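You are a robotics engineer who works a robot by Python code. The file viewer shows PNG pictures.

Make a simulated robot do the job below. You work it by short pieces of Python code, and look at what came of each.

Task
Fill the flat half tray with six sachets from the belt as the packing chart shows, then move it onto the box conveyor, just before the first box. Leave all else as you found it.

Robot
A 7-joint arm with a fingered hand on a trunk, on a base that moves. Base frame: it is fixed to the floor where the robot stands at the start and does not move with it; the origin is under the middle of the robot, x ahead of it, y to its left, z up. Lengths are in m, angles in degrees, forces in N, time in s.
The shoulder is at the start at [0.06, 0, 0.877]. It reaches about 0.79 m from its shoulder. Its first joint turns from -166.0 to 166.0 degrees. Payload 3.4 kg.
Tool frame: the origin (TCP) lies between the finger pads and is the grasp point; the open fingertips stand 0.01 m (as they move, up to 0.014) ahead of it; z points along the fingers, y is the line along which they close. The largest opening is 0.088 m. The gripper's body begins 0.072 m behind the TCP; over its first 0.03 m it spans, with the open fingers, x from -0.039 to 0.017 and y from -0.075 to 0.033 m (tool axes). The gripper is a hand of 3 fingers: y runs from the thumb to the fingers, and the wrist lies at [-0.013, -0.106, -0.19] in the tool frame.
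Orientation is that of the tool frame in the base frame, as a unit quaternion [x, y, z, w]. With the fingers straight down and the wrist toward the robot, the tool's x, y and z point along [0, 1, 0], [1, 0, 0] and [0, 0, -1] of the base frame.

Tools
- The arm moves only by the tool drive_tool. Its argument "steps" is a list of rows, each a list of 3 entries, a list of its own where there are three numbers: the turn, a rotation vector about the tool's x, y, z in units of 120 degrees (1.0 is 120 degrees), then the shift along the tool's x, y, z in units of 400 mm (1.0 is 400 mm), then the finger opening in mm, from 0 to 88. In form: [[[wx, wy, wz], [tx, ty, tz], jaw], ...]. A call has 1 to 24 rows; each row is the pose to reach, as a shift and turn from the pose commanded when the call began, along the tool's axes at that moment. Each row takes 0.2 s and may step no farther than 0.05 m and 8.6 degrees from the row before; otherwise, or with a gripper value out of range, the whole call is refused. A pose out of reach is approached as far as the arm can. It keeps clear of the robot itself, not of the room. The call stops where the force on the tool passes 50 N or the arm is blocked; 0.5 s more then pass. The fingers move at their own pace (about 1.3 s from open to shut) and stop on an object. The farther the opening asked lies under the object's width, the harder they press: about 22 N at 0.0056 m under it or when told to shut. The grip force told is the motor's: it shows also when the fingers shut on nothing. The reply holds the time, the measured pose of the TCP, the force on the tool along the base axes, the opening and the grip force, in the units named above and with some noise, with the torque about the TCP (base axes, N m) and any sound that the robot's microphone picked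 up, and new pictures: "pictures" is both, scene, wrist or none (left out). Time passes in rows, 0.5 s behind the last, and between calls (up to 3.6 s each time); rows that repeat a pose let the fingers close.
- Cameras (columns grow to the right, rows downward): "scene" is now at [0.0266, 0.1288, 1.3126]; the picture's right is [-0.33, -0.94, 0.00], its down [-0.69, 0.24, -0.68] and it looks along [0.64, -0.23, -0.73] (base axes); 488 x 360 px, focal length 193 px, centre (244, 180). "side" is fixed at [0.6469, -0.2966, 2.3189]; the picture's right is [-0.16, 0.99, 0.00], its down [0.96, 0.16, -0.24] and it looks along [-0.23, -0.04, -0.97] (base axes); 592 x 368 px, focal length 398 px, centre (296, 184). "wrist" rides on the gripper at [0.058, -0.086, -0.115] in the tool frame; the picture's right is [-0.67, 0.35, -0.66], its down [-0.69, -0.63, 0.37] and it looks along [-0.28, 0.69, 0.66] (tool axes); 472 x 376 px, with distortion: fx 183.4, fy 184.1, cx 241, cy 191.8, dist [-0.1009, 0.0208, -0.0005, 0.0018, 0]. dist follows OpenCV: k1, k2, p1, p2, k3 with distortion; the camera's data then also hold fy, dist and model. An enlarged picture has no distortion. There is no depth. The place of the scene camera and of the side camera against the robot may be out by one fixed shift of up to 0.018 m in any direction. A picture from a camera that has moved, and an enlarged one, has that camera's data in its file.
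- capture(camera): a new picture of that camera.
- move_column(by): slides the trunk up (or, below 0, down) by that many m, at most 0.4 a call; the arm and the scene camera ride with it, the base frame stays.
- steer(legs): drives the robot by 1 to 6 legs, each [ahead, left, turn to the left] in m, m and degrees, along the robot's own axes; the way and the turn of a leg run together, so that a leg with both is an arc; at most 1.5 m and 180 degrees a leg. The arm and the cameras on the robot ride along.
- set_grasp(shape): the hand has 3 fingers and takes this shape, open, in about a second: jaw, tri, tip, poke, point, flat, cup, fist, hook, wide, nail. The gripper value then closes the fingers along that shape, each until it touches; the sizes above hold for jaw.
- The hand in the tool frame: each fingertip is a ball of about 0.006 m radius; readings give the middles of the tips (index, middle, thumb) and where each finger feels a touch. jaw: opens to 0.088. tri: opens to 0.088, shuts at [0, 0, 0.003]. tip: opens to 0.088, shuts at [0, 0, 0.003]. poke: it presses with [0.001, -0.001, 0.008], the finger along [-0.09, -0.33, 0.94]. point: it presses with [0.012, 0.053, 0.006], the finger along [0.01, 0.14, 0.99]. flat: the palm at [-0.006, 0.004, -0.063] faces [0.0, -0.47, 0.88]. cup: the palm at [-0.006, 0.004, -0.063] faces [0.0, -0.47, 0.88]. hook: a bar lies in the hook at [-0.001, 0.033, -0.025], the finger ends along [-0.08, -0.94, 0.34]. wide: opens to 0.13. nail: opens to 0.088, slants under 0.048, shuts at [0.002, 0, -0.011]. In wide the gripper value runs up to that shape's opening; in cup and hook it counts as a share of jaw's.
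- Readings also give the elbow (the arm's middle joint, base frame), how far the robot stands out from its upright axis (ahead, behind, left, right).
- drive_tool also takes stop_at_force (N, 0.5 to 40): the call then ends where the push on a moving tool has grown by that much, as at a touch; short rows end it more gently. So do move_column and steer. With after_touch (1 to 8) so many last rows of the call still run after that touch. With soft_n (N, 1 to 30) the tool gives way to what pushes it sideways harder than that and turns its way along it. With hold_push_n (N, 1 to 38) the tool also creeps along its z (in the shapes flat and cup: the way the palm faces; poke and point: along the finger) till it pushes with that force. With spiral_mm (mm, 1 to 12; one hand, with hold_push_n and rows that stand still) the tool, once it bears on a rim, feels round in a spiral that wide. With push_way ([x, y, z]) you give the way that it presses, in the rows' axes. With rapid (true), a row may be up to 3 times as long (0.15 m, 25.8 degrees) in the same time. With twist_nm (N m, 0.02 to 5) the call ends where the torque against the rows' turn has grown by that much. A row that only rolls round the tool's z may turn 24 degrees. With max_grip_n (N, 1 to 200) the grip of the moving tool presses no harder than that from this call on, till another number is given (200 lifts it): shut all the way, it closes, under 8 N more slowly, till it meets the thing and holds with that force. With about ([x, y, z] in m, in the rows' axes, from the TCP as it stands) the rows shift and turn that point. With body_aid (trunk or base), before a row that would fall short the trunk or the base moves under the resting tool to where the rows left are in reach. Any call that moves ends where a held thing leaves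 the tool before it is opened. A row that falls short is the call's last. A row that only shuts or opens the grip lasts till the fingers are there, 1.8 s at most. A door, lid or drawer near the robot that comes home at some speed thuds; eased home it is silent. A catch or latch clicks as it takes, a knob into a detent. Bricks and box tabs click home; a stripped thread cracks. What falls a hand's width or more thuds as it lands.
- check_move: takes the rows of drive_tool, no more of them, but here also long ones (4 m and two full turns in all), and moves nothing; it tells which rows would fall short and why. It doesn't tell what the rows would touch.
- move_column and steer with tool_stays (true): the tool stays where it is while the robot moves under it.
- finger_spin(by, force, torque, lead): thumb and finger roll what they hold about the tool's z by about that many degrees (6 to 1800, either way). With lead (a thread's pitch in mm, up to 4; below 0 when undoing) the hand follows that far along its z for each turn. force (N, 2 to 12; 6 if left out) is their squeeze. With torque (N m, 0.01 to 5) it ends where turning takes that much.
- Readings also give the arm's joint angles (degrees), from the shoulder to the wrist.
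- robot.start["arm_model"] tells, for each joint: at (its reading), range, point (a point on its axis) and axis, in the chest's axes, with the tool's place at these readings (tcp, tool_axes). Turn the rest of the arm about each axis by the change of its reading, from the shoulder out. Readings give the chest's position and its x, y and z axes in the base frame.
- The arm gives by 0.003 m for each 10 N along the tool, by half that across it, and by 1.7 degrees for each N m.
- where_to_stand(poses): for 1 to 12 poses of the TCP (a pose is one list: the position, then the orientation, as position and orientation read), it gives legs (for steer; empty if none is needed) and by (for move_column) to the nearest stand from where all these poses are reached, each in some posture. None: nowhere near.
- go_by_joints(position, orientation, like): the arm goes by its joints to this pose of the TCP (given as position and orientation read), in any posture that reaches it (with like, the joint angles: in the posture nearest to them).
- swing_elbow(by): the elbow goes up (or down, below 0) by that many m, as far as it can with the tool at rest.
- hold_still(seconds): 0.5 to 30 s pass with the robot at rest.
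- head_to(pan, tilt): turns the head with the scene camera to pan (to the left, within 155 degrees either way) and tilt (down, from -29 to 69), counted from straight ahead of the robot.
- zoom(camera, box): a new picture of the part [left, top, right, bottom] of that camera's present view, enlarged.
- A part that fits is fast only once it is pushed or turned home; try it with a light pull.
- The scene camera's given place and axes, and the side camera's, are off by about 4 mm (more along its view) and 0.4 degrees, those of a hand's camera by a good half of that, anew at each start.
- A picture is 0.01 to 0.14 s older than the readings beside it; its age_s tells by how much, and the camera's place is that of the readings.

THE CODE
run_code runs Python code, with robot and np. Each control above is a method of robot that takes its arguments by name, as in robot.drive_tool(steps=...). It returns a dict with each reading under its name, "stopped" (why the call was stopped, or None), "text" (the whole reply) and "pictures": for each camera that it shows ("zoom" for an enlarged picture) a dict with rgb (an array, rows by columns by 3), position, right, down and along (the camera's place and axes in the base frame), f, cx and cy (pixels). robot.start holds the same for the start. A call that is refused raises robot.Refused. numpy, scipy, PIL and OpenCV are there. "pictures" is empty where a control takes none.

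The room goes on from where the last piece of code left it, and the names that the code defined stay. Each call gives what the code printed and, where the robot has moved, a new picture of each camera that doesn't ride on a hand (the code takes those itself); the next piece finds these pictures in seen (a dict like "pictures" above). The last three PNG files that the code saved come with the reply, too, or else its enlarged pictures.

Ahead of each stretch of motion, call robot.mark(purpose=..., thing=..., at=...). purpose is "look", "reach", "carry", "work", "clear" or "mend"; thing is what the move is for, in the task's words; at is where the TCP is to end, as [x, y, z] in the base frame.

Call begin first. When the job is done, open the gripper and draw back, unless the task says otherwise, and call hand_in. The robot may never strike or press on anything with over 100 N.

Request:
begin()

```text
The code runs in /workdir/runs/start0.
time_s: 0.0
position: [0.4277, 0.3597, 0.9639]
orientation: [0.707, 0.707, -0.001, 0.0]
ft_force: [-0.1, 0.1, 0.1]
ft_torque: [0.0, 0.01, 0.01]
gripper_width: 0.0876
grasp_force: 0.1
shape: jaw
fingertips: [[0.0048, 0.0493, 0.0016], [-0.0092, 0.0494, 0.0027], [0.0003, -0.05, 0.0015]]
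joint angles: [82.4, -47.3, 90.8, 66.8, 33.6, 71.4, 26.2]
elbow: [0.0694, 0.1955, 1.0552]
trunk travel left (down, up): [-0.35, 0.24]
robot x, y, heading: [-0.0007, -0.0016, 0.0]
stands out: [0.492, 0.245, 0.437, 0.241]
chest position: [-0.0016, 0.0023, 0.8764]
chest axes: [[1.0, 0.0, 0.0005], [0.0, 1.0, -0.0013], [-0.0005, 0.0013, 1.0]]
head pan, tilt: [-19.5, 47.2]
at 0 s; pictures: scene, side
```

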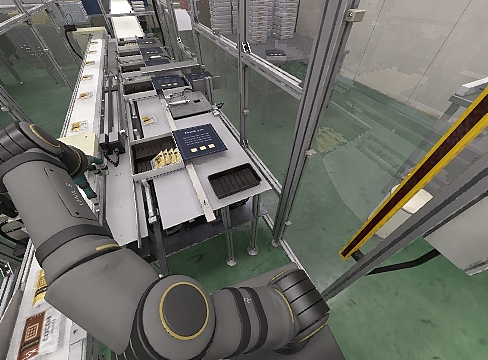

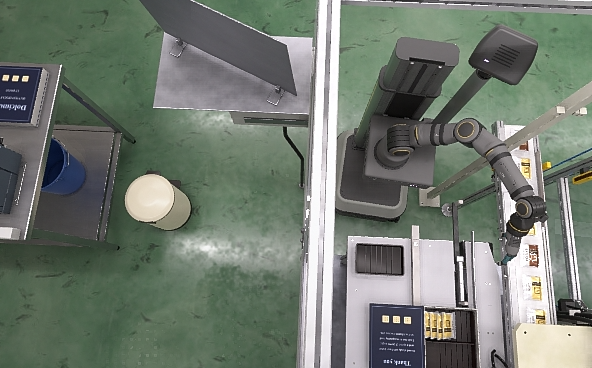

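```python
import json
from PIL import Image
print({k:v for k,v in robot.start.items() if k not in('pictures','text')})
for k,p in robot.start['pictures'].items():
    print(k,{a:b for a,b in p.items() if a!='rgb'})
def sv(p,name,scale=1):
    im=Image.fromarray(p['rgb'])
    if scale!=1: im=im.resize((int(im.width*scale),int(im.height*scale)),Image.LANCZOS)
    im.save(name)
def zm(cam,box,name):
    r=robot.zoom(camera=cam,box=box); p=r['pictures']['zoom']; sv(p,name); 
    print(name,{a:b for a,b in p.items() if a!='rgb'},p['rgb'].shape)
    return p
z1=zm('side',[330,200,592,368],'a.png')
z2=zm('scene',[100,70,290,240],'b.png')
w=robot.capture(camera='wrist')['pictures']['wrist']; sv(w,'c.png',2)
print({a:b for a,b in w.items() if a!='rgb'})
```

```text
{'stopped': None, 'time_s': 0.0, 'position': [0.4277, 0.3597, 0.9639], 'orientation': [0.707, 0.707, -0.001, 0.0], 'ft_force': [-0.1, 0.1, 0.1], 'ft_torque': [0.0, 0.01, 0.01], 'gripper_width': 0.0876, 'grasp_force': 0.1, 'shape': 'jaw', 'fingertips': [[0.0048, 0.0493, 0.0016], [-0.0092, 0.0494, 0.0027], [0.0003, -0.05, 0.0015]], 'joint angles': [82.4, -47.3, 90.8, 66.8, 33.6, 71.4, 26.2], 'elbow': [0.0694, 0.1955, 1.0552], 'trunk travel left (down, up)': [-0.35, 0.24], 'robot x, y, heading': [-0.0007, -0.0016, 0.0], 'stands out': [0.492, 0.245, 0.437, 0.241], 'chest position': [-0.0016, 0.0023, 0.8764], 'chest axes': [[1.0, 0.0, 0.0005], [0.0, 1.0, -0.0013], [-0.0005, 0.0013, 1.0]], 'head pan, tilt': [-19.5, 47.2], 'arm_model': {'at': [82.35, -47.34, 90.77, 66.78, 33.63, 71.43, 26.18], 'range': [[-164.0, 164.0], [-84.0, 118.0], [-147.0, 147.0], [2.0, 147.0], [-164.0, 164.0], [-115.0, 115.0], [-172.0, 172.0]], 'point': [[0.0604, -0.0009, -0.1532], [0.0605, -0.0011, 0.0003], [0.0529, 0.0557, 0.0533], [0.069, 0.1933, 0.1767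], [0.1392, 0.2558, 0.2238], [0.3232, 0.344, 0.2783], [0.3653, 0.3441, 0.2224]], 'axis': [[-0.0005, 0.0013, -1.0], [0.9911, 0.1331, -0.0004], [-0.0975, 0.728, 0.6786], [-0.1039, 0.6707, -0.7344], [0.8712, 0.4176, 0.2581], [-0.3523, 0.8979, -0.2639], [0.6016, 0.0013, -0.7988]], 'slides': [False, False, False, False, False, False, False], 'tcp': [0.429, 0.357, 0.0885], 'tool_axes': [[0.0001, 1.0, 0.0017], [1.0, -0.0001, -0.0003], [-0.0003, 0.0017, -1.0]]}}
scene {'position': array([0.0266, 0.1288, 1.3126]), 'right': array([-0.3339, -0.9426,  0.001 ]), 'down': array([-0.6911,  0.2441, -0.6803]), 'along': array([ 0.641 , -0.2279, -0.733 ]), 'f': 192.9, 'cx': 244.0, 'cy': 180.0, 'age_s': 0.049}
wrist {'position': array([0.3439, 0.4168, 1.0787]), 'right': array([ 0.3484, -0.6689,  0.6567]), 'down': array([-0.6295, -0.686 , -0.3648]), 'along': array([ 0.6945, -0.2863, -0.6601]), 'f': 183.4, 'cx': 241.0, 'cy': 191.8, 'fy': 184.1, 'dist': array([-0.1009,  0.0208, -0.0005,  0.0018,  0.    ]), 'model': 'radial', 'age_s': 0.022}
side {'position': array([ 0.6469, -0.2966,  2.3189]), 'right': array([-0.1611,  0.9869,  0.    ]), 'down': array([ 0.9592,  0.1565, -0.2356]), 'along': array([-0.2326, -0.0379, -0.9718]), 'f': 397.9, 'cx': 296.0, 'cy': 184.0, 'age_s': 0.056}
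a.png {'position': array([ 0.6469, -0.2966,  2.3189]), 'right': array([-0.1611,  0.9869,  0.    ]), 'down': array([ 0.9592,  0.1565, -0.2356]), 'along': array([-0.2326, -0.0379, -0.9718]), 'f': 871.6, 'cx': -56.4, 'cy': -35.0, 'age_s': 0.056} (368, 592, 3)
b.png {'position': array([0.0266, 0.1288, 1.3126]), 'right': array([-0.3339, -0.9426,  0.001 ]), 'down': array([-0.6911,  0.2441, -0.6803]), 'along': array([ 0.641 , -0.2279, -0.733 ]), 'f': 408.5, 'cx': 347.8, 'cy': 232.9, 'age_s': 0.049} (360, 488, 3)
{'position': array([0.3439, 0.4168, 1.0787]), 'right': array([ 0.3484, -0.6689,  0.6567]), 'down': array([-0.6295, -0.686 , -0.3648]), 'along': array([ 0.6945, -0.2863, -0.6601]), 'f': 183.4, 'cx': 241.0, 'cy': 191.8, 'fy': 184.1, 'dist': array([-0.1009,  0.0208, -0.0005,  0.0018,  0.    ]), 'model': 'radial', 'age_s': 0.022}
at 0 s; pictures: a.png, b.png, c.png
```

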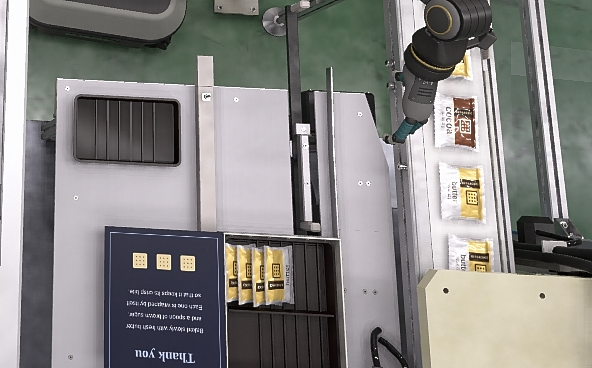

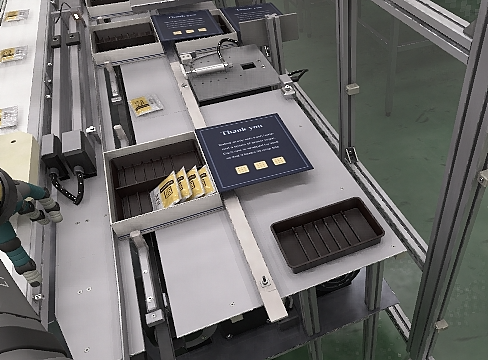

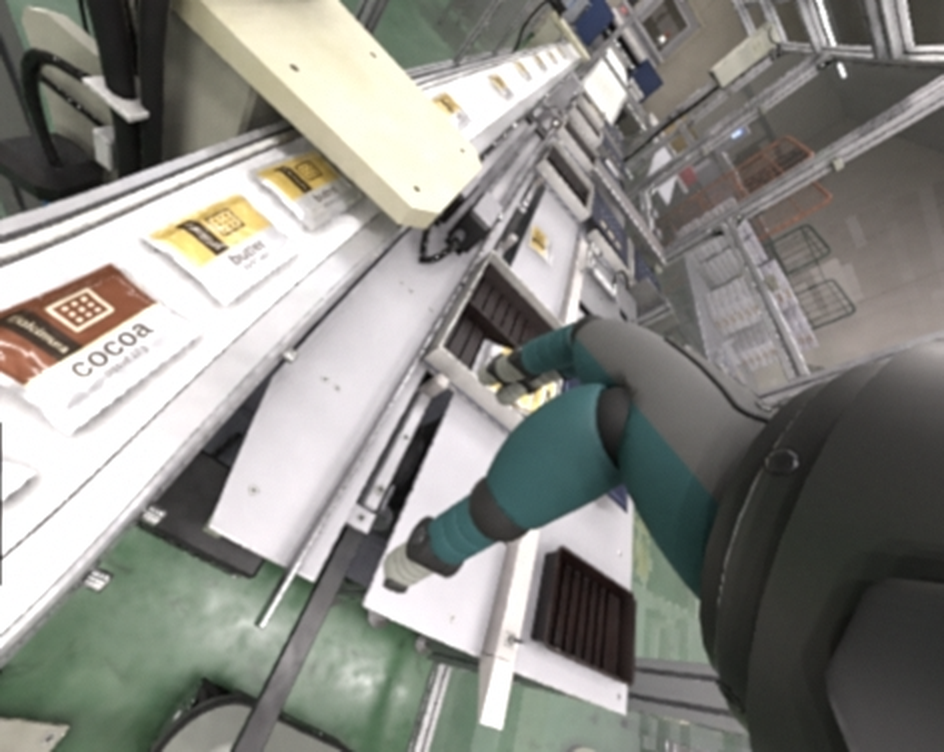

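```python
s=robot.capture(camera='scene')['pictures']['scene']; sv(s,'a.png',2.5)
s2=robot.capture(camera='side')['pictures']['side']; sv(s2,'b.png',2.2)
z=zm('side',[440,90,592,260],'c.png')
```

```text
c.png {'position': array([ 0.6469, -0.2966,  2.3189]), 'right': array([-0.1611,  0.9869,  0.    ]), 'down': array([ 0.9592,  0.1565, -0.2356]), 'along': array([-0.2326, -0.0379, -0.9718]), 'f': 861.3, 'cx': -48.8, 'cy': 203.5, 'age_s': 0.056} (368, 592, 3)
at 0 s; pictures: a.png, b.png, c.png
```

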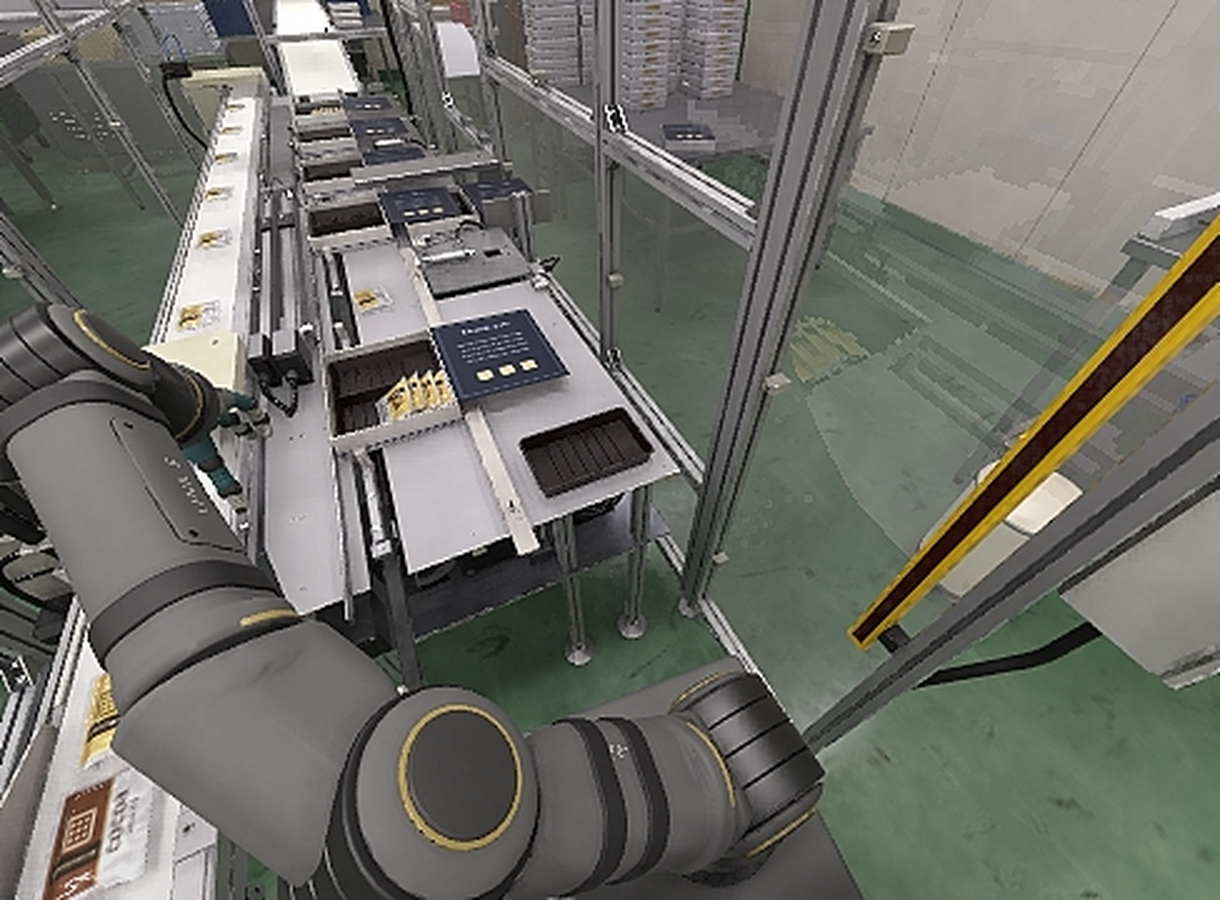

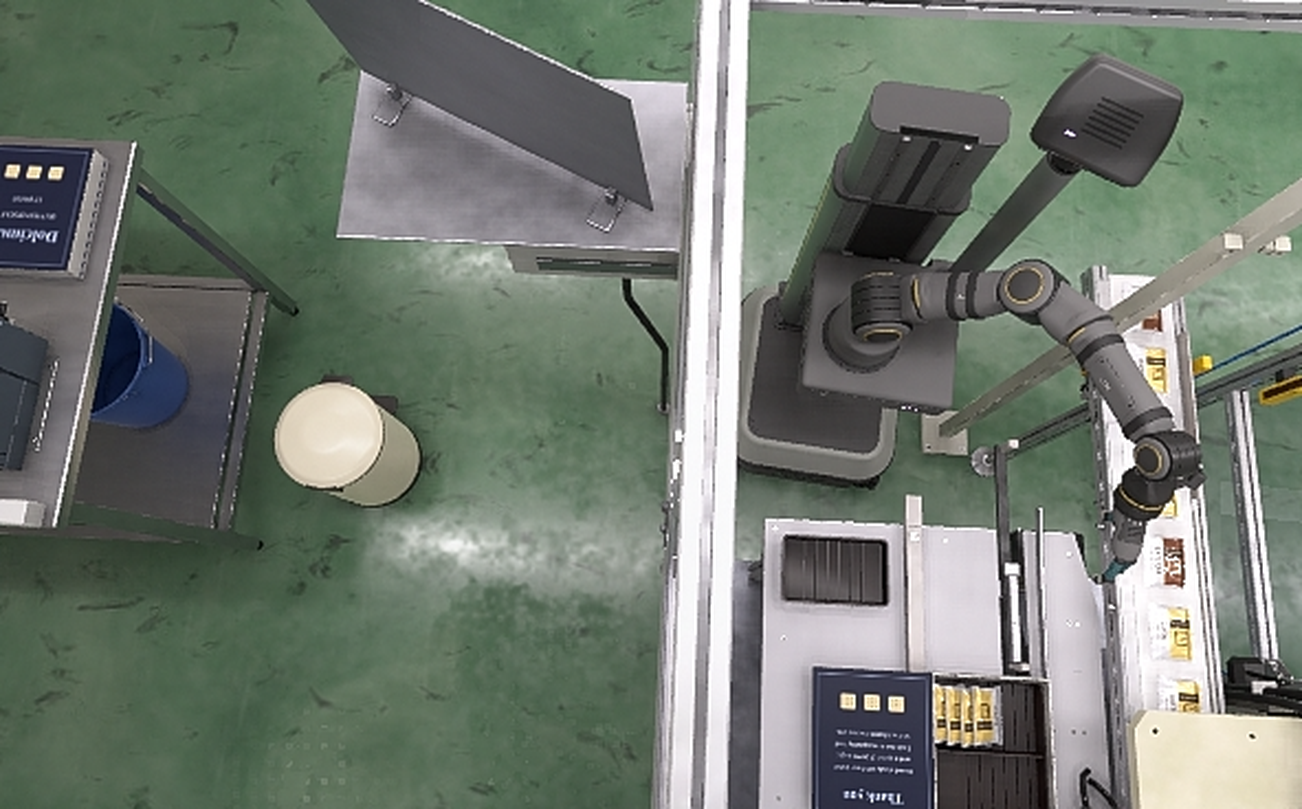

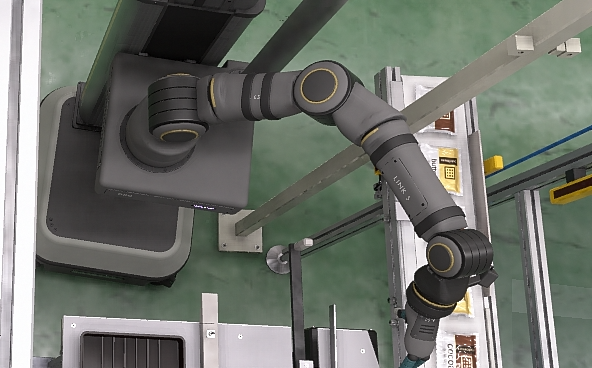

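```python
def pix2ray(p,u,v):
    d=p['along']+p['right']*(u-p['cx'])/p['f']+p['down']*(v-p['cy'])/p.get('fy',p['f'])
    return d/np.linalg.norm(d)
def onz(p,u,v,z):
    d=pix2ray(p,u,v); t=(z-p['position'][2])/d[2]; return p['position']+t*d
print(onz(s2,290,95,0.8),onz(s2,165,33,0.8),onz(s2,286,45,1.1))
robot.mark(purpose='look',thing='packing chart',at=[0.4277,0.3597,0.9639])
r=robot.head_to(pan=-100,tilt=20)
print(r['text'])
sv(r['pictures']['scene'],'a.png',2.5)
```

```text
[-0.0880387  -0.44167541  0.8       ] [-0.28877186 -1.02336219  0.8       ] [-0.12545969 -0.45743984  1.1       ]
time_s: 1.9
position: [0.4279, 0.3597, 0.964]
orientation: [0.707, 0.707, -0.001, 0.001]
ft_force: [1.1, 0.4, -0.3]
ft_torque: [0.0, -0.01, 0.03]
gripper_width: 0.0876
grasp_force: 0.1
shape: jaw
fingertips: [[0.0048, 0.0493, 0.0016], [-0.0092, 0.0494, 0.0027], [0.0003, -0.05, 0.0015]]
joint angles: [82.4, -47.4, 90.8, 66.7, 33.6, 71.5, 26.2]
elbow: [0.0692, 0.1969, 1.0536]
trunk travel left (down, up): [-0.35, 0.24]
robot x, y, heading: [-0.0007, -0.0016, 0.0]
stands out: [0.492, 0.245, 0.437, 0.241]
chest position: [-0.0016, 0.0023, 0.8764]
chest axes: [[1.0, 0.0, 0.0006], [0.0, 1.0, -0.0013], [-0.0006, 0.0013, 1.0]]
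head pan, tilt: [-99.9, 20.0]
at 2 s; pictures: scene, side, a.png
```

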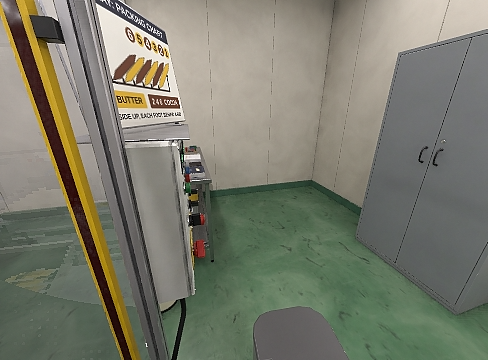

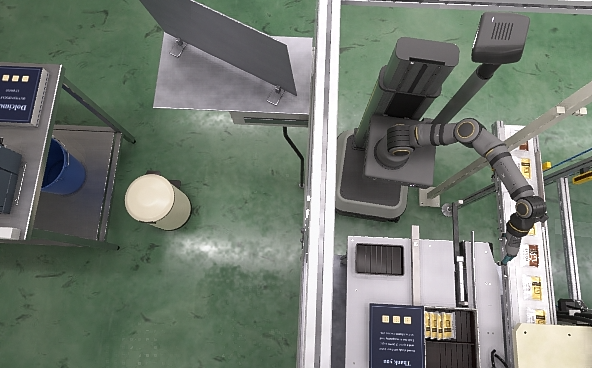

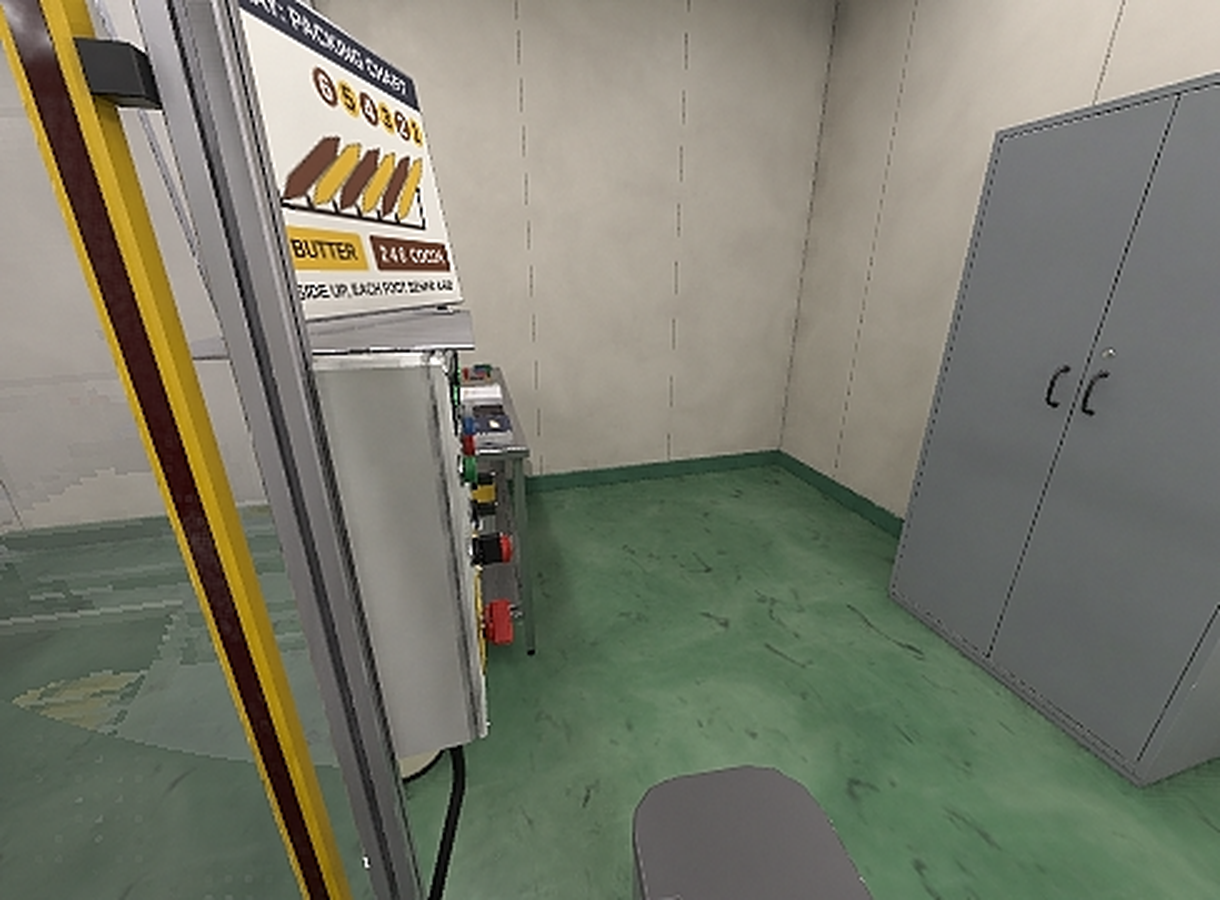

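```python
print({a:b for a,b in seen['scene'].items() if a!='rgb'})
z=zm('scene',[80,0,200,140],'a.png'); sv(z,'a.png',2)
z=zm('scene',[105,85,190,130],'b.png'); sv(z,'b.png',2)
z=zm('scene',[100,25,185,100],'c.png'); sv(z,'c.png',2)
```

```text
{'position': array([-0.0799,  0.0502,  1.3619]), 'right': array([-9.851e-01,  1.718e-01, -8.000e-04]), 'down': array([ 0.0593,  0.3361, -0.94  ]), 'along': array([-0.1612, -0.926 , -0.3413]), 'f': 192.9, 'cx': 244.0, 'cy': 180.0, 'age_s': 0.049}
a.png {'position': array([-0.0799,  0.0502,  1.3619]), 'right': array([-9.851e-01,  1.718e-01, -8.000e-04]), 'down': array([ 0.0593,  0.3361, -0.94  ]), 'along': array([-0.1612, -0.926 , -0.3413]), 'f': 496.1, 'cx': 511.4, 'cy': 462.9, 'age_s': 0.049} (360, 488, 3)
b.png {'position': array([-0.0799,  0.0502,  1.3619]), 'right': array([-9.851e-01,  1.718e-01, -8.000e-04]), 'down': array([ 0.0593,  0.3361, -0.94  ]), 'along': array([-0.1612, -0.926 , -0.3413]), 'f': 1107.6, 'cx': 798.0, 'cy': 596.2, 'age_s': 0.049} (360, 488, 3)
c.png {'position': array([-0.0799,  0.0502,  1.3619]), 'right': array([-9.851e-01,  1.718e-01, -8.000e-04]), 'down': array([ 0.0593,  0.3361, -0.94  ]), 'along': array([-0.1612, -0.926 , -0.3413]), 'f': 926.0, 'cx': 731.2, 'cy': 744.0, 'age_s': 0.049} (360, 488, 3)
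at 2 s; pictures: a.png, b.png, c.png
```

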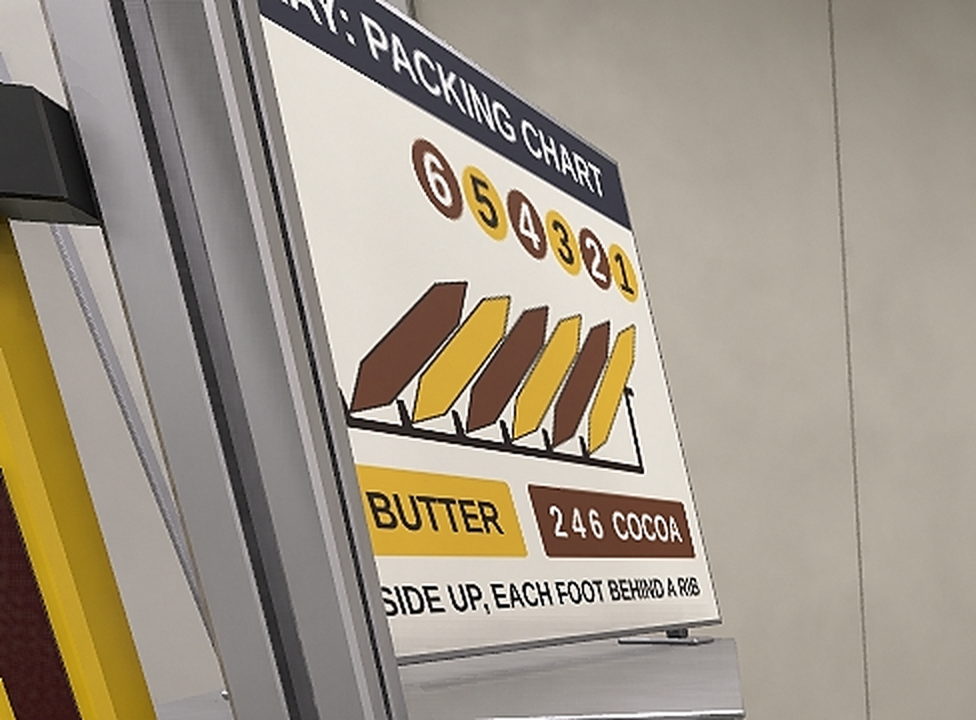

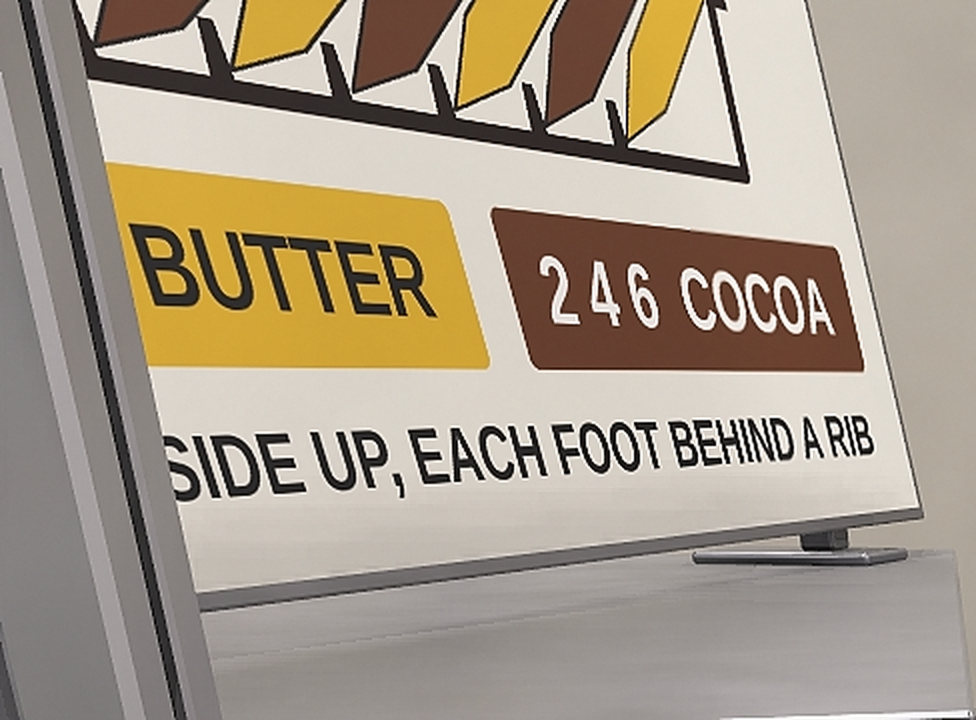

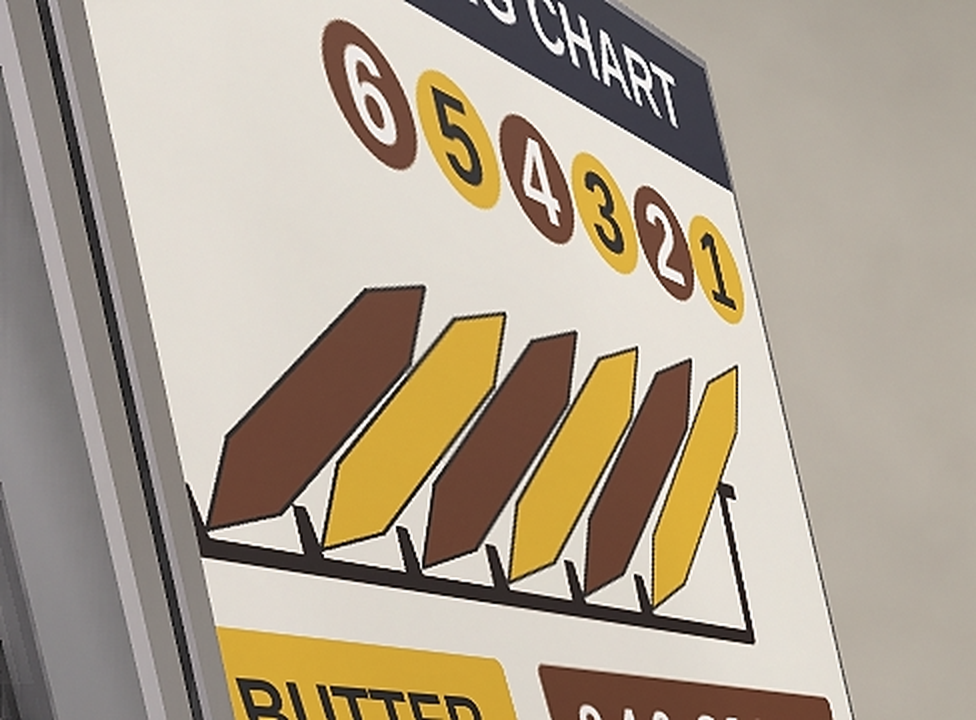

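```python
sc2=seen['scene']; sc1=s; sd=s2
def tri(obs):
    A=np.zeros((3,3));b=np.zeros(3)
    for p,u,v in obs:
        d=pix2ray(p,u,v);M=np.eye(3)-np.outer(d,d);A+=M;b+=M@p['position']
    X=np.linalg.solve(A,b)
    res=[np.linalg.norm(np.cross(X-p['position'],pix2ray(p,u,v))) for p,u,v in obs]
    return X.round(4),np.round(res,4)
def bearing(p,u,v):
    d=pix2ray(p,u,v);return np.degrees(np.arctan2(d[1],d[0]))
print('post edge',bearing(sc2,124,135),bearing(sc2,97,20),bearing(sc2,165,350),bearing(sc1,440,222),bearing(sc1,370,272))
print('chart br',bearing(sc2,185,121))
# chart far bottom corner
print(tri([(sc2,185,121),(sd,164,31)]))
for z in (1.15,1.2,1.25): print(onz(sd,296,95,z),onz(sd,164,31,z),onz(sd,286,45,z+0.33))
# tray corners
print(tri([(z1,74,97),(z2,384,236)]),tri([(z1,181,100),(z2,294,273)]),tri([(z1,180,166),(z2,270,224)]),tri([(z1,73,162),(z2,359,197)]))
print('table corner',tri([(z1,57,78),(z2,432,252)]))
```

```text
post edge -68.49836963951026 -67.97583313779339 -67.1876816611451 -82.39237146334882 -82.68914880368948
chart br -83.56489120232919
(array([ 0.0183, -0.782 ,  1.3177]), array([0.0052, 0.0052]))
[ 0.07822367 -0.38931947  1.15      ] [-0.07999103 -0.86097952  1.15      ] [ 0.11532846 -0.40729698  1.48      ]
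[ 0.10254895 -0.38535337  1.2       ] [-0.04889808 -0.83683804  1.2       ] [ 0.14701112 -0.40069923  1.53      ]
[ 0.12687423 -0.38138728  1.25      ] [-0.01780513 -0.81269656  1.25      ] [ 0.17869377 -0.39410148  1.58      ]
(array([ 0.4737, -0.095 ,  0.771 ]), array([0.004, 0.004])) (array([0.4474, 0.0844, 0.7739]), array([0.0104, 0.0104])) (array([0.5625, 0.0952, 0.7812]), array([0.0067, 0.0067])) (array([ 0.5841, -0.0856,  0.7744]), array([0.0067, 0.0067]))
table corner (array([ 0.4304, -0.1455,  0.7637]), array([0.0262, 0.0262]))
at 2 s; pictures: none, as the robot has not moved
```

```python
za=zm('side',[130,0,370,150],'a.png'); sv(za,'a.png',2)
zb=zm('scene',[30,0,200,170],'b.png'); sv(zb,'b.png',2)
zc=zm('side',[400,60,592,240],'c.png'); sv(zc,'c.png',2)
```

```text
a.png {'position': array([ 0.6469, -0.2966,  2.3189]), 'right': array([-0.1611,  0.9869,  0.    ]), 'down': array([ 0.9592,  0.1565, -0.2356]), 'along': array([-0.2326, -0.0379, -0.9718]), 'f': 976.2, 'cx': 408.9, 'cy': 451.4, 'age_s': 0.057} (368, 592, 3)
b.png {'position': array([-0.0799,  0.0502,  1.3619]), 'right': array([-9.851e-01,  1.718e-01, -8.000e-04]), 'down': array([ 0.0593,  0.3361, -0.94  ]), 'along': array([-0.1612, -0.926 , -0.3413]), 'f': 408.5, 'cx': 516.7, 'cy': 381.2, 'age_s': 0.049} (360, 488, 3)
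c.png {'position': array([ 0.6469, -0.2966,  2.3189]), 'right': array([-0.1611,  0.9869,  0.    ]), 'down': array([ 0.9592,  0.1565, -0.2356]), 'along': array([-0.2326, -0.0379, -0.9718]), 'f': 813.5, 'cx': -13.2, 'cy': 253.5, 'age_s': 0.057} (368, 592, 3)
at 2 s; pictures: a.png, b.png, c.png
```

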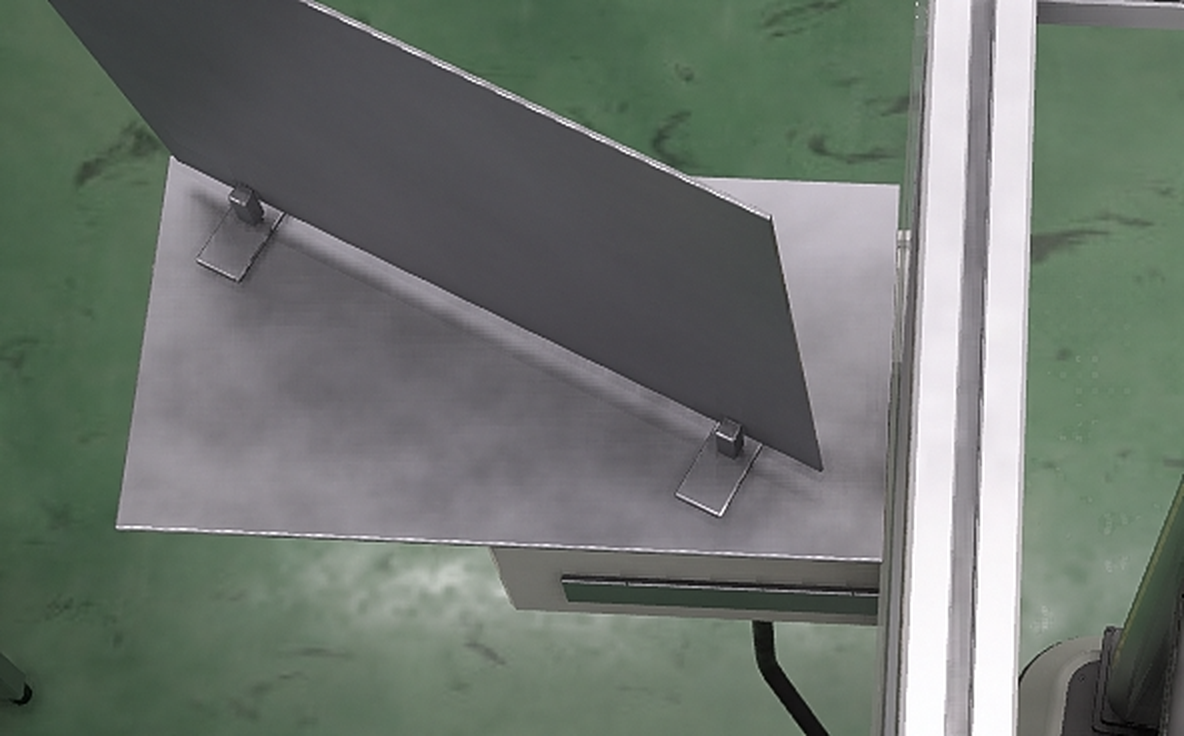

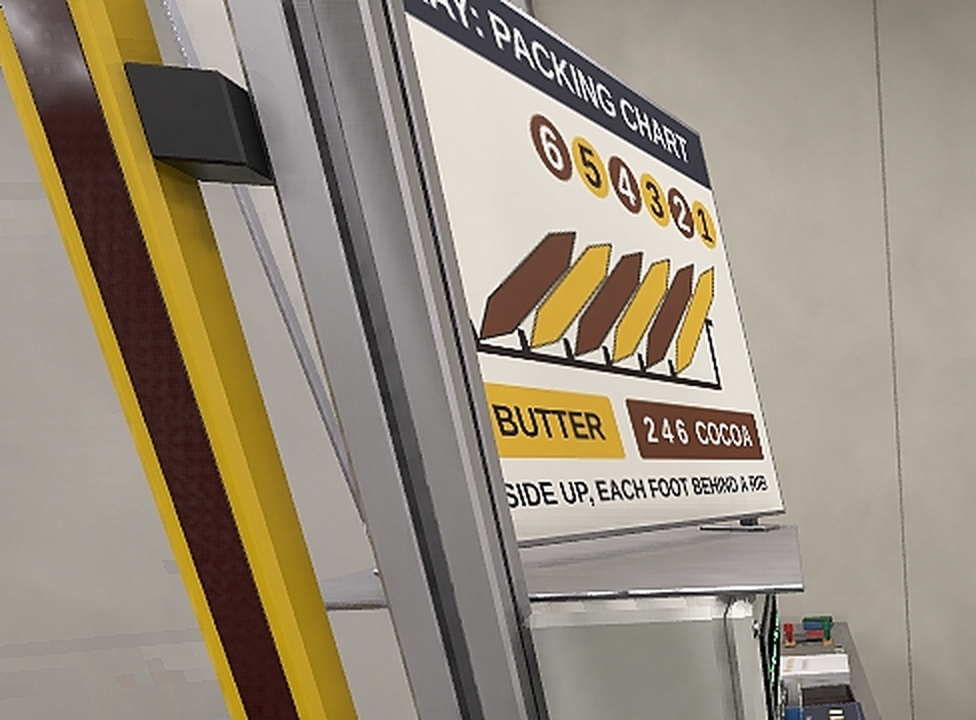

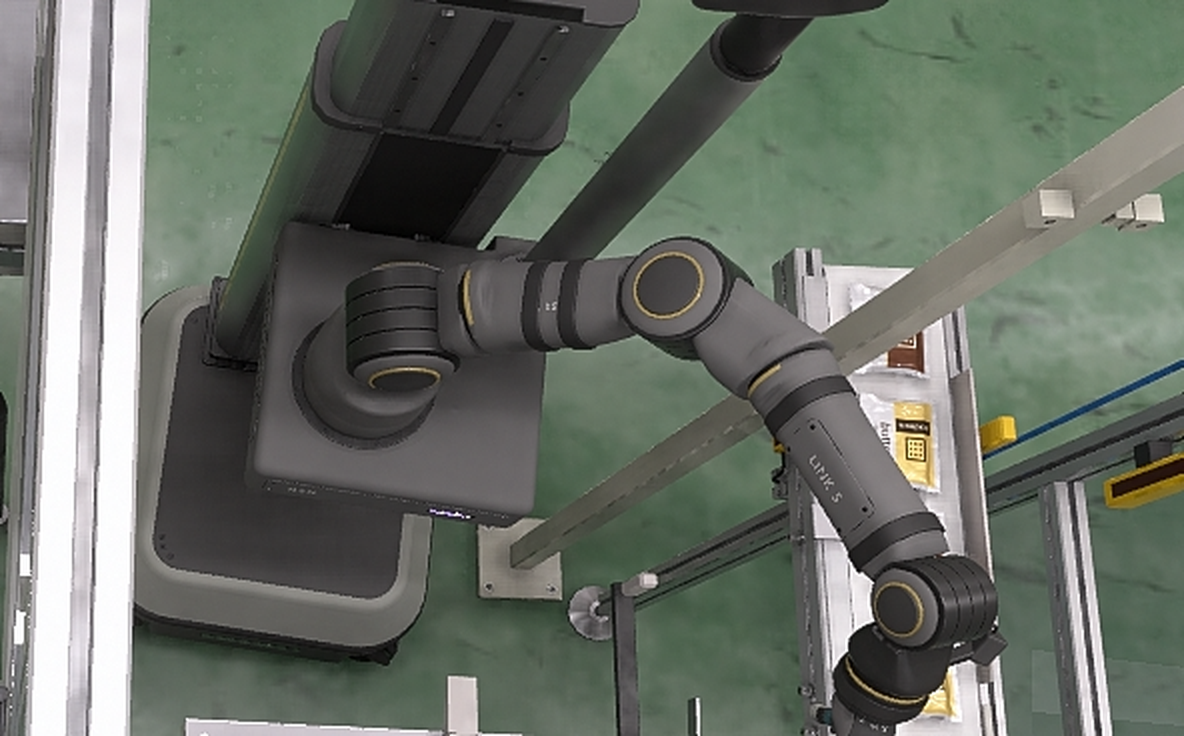

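```python
print('pole base',onz(zc,265,277,0.01),'post',onz(zc,297,305,0.02))
print(tri([(za,87,78),(zb,392,256)]))
for z in (1.28,1.3,1.32): print(onz(za,411,235,z),onz(za,87,78,z))
robot.mark(purpose='look',thing='sachets on the belt',at=[0.4277,0.3597,0.9639])
r=robot.head_to(pan=40,tilt=50)
sc3=r['pictures']['scene']; sv(sc3,'a.png',2.5)
print({a:b for a,b in sc3.items() if a!='rgb'})
```

```text
pole base [0.03349998 0.42093383 0.01      ] post [0.10333131 0.51495167 0.02      ]
(array([ 0.0187, -0.7798,  1.3175]), array([0.0066, 0.0066]))
[ 0.14350226 -0.37621358  1.28      ] [ 0.00309767 -0.79525159  1.28      ]
[ 0.15319323 -0.37468093  1.3       ] [ 0.01549159 -0.78565198  1.3       ]
[ 0.16288421 -0.37314828  1.32      ] [ 0.02788552 -0.77605238  1.32      ]
{'position': array([0.0078, 0.217 , 1.3079]), 'right': array([ 0.6416, -0.7671,  0.0014]), 'down': array([-0.5878, -0.4928, -0.6416]), 'along': array([ 0.4928,  0.4108, -0.767 ]), 'f': 192.9, 'cx': 244.0, 'cy': 180.0, 'age_s': 0.038}
at 5 s; pictures: scene, side, a.png
```

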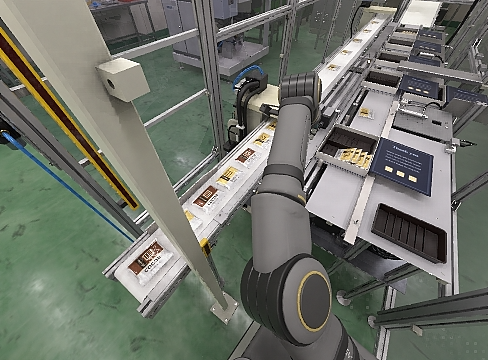

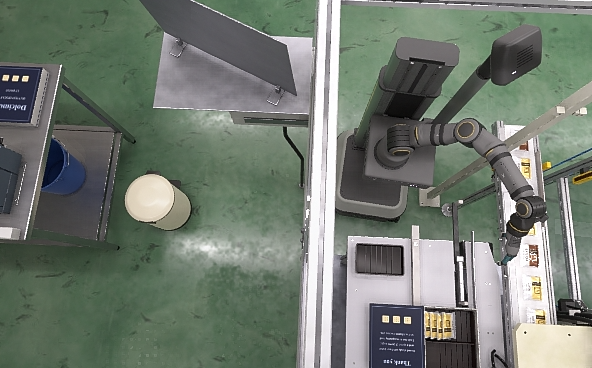

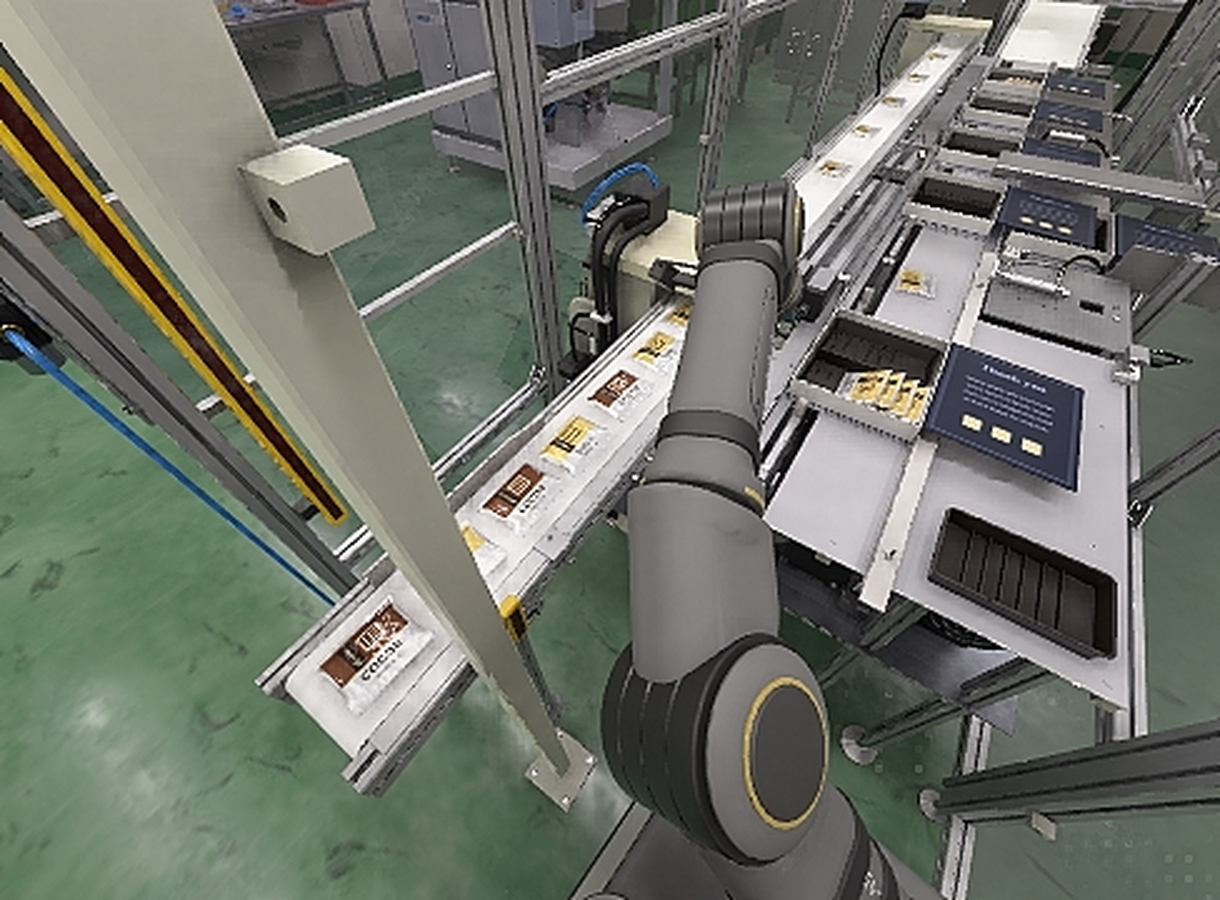

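```python
b1=zm('scene',[95,190,215,320],'a.png'); sv(b1,'a.png',2)
b2=zm('scene',[175,110,295,230],'b.png'); sv(b2,'b.png',2)
b3=zm('side',[470,210,592,335],'c.png'); sv(b3,'c.png',2)
```

```text
a.png {'position': array([0.0078, 0.217 , 1.3079]), 'right': array([ 0.6416, -0.7671,  0.0014]), 'down': array([-0.5878, -0.4928, -0.6416]), 'along': array([ 0.4928,  0.4108, -0.767 ]), 'f': 534.3, 'cx': 490.5, 'cy': -27.7, 'age_s': 0.038} (360, 488, 3)
b.png {'position': array([0.0078, 0.217 , 1.3079]), 'right': array([ 0.6416, -0.7671,  0.0014]), 'down': array([-0.5878, -0.4928, -0.6416]), 'along': array([ 0.4928,  0.4108, -0.767 ]), 'f': 578.8, 'cx': 271.0, 'cy': 210.0, 'age_s': 0.038} (360, 488, 3)
c.png {'position': array([ 0.6469, -0.2966,  2.3189]), 'right': array([-0.1611,  0.9869,  0.    ]), 'down': array([ 0.9592,  0.1565, -0.2356]), 'along': array([-0.2326, -0.0379, -0.9718]), 'f': 1171.4, 'cx': -279.4, 'cy': -76.5, 'age_s': 0.079} (368, 592, 3)
at 5 s; pictures: a.png, b.png, c.png
```

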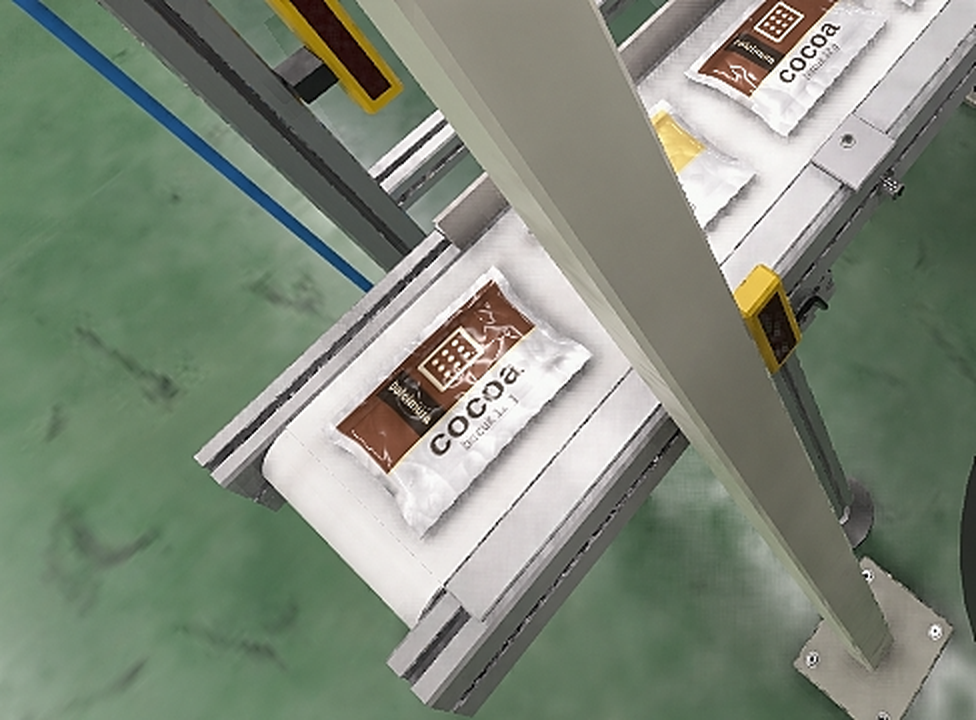

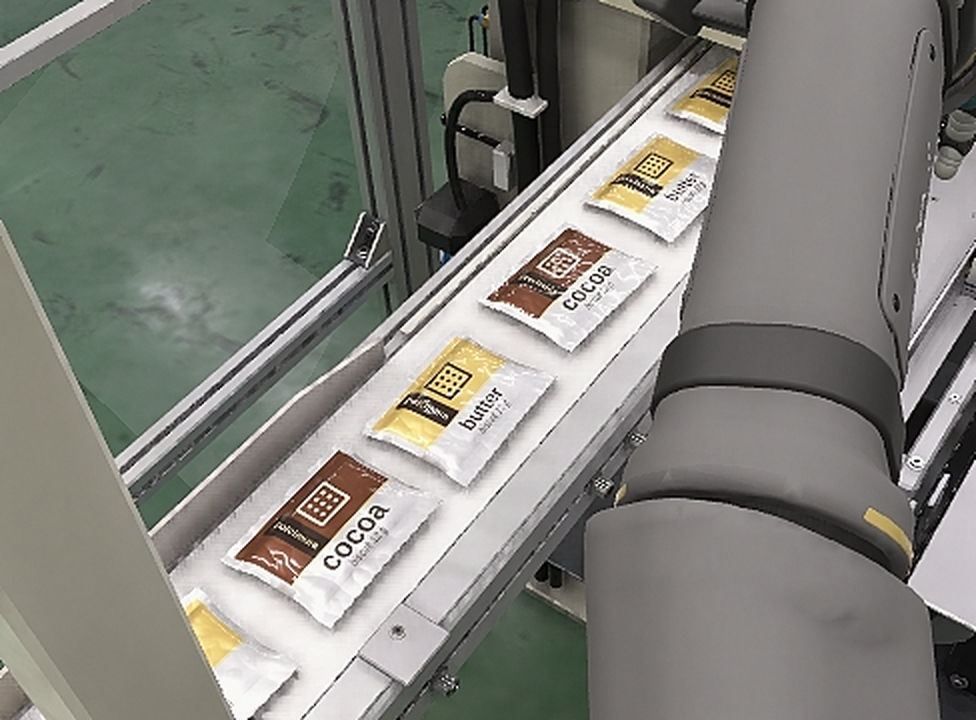

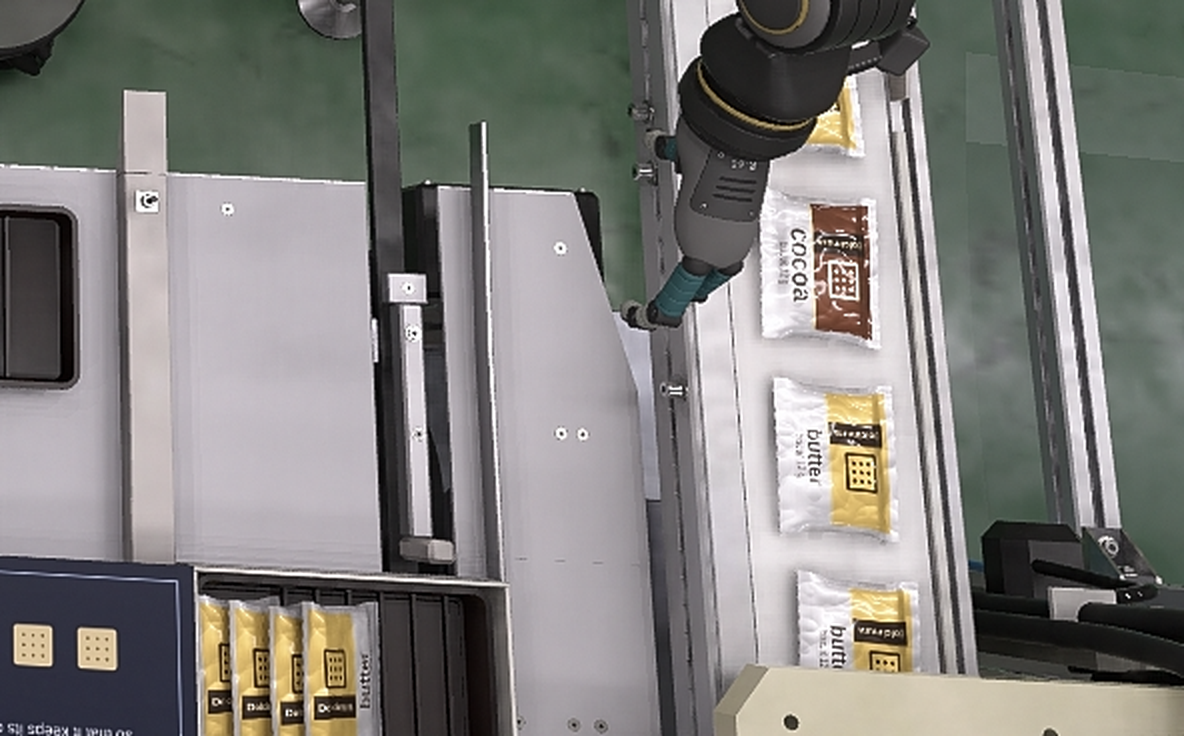

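```python
t1=zm('scene',[360,190,460,275],'a.png'); sv(t1,'a.png',2)
t2=zm('scene',[310,115,400,185],'b.png'); sv(t2,'b.png',2)
t3=zm('side',[335,225,435,287],'c.png'); sv(t3,'c.png',2)
```

```text
a.png {'position': array([0.0078, 0.217 , 1.3079]), 'right': array([ 0.6416, -0.7671,  0.0014]), 'down': array([-0.5878, -0.4928, -0.6416]), 'along': array([ 0.4928,  0.4108, -0.767 ]), 'f': 817.1, 'cx': -459.1, 'cy': -42.4, 'age_s': 0.038} (360, 488, 3)
b.png {'position': array([0.0078, 0.217 , 1.3079]), 'right': array([ 0.6416, -0.7671,  0.0014]), 'down': array([-0.5878, -0.4928, -0.6416]), 'along': array([ 0.4928,  0.4108, -0.767 ]), 'f': 992.2, 'cx': -326.9, 'cy': 334.3, 'age_s': 0.038} (360, 488, 3)
c.png {'position': array([ 0.6469, -0.2966,  2.3189]), 'right': array([-0.1611,  0.9869,  0.    ]), 'down': array([ 0.9592,  0.1565, -0.2356]), 'along': array([-0.2326, -0.0379, -0.9718]), 'f': 2355.6, 'cx': -230.9, 'cy': -242.2, 'age_s': 0.079} (368, 592, 3)
at 5 s; pictures: a.png, b.png, c.png
```

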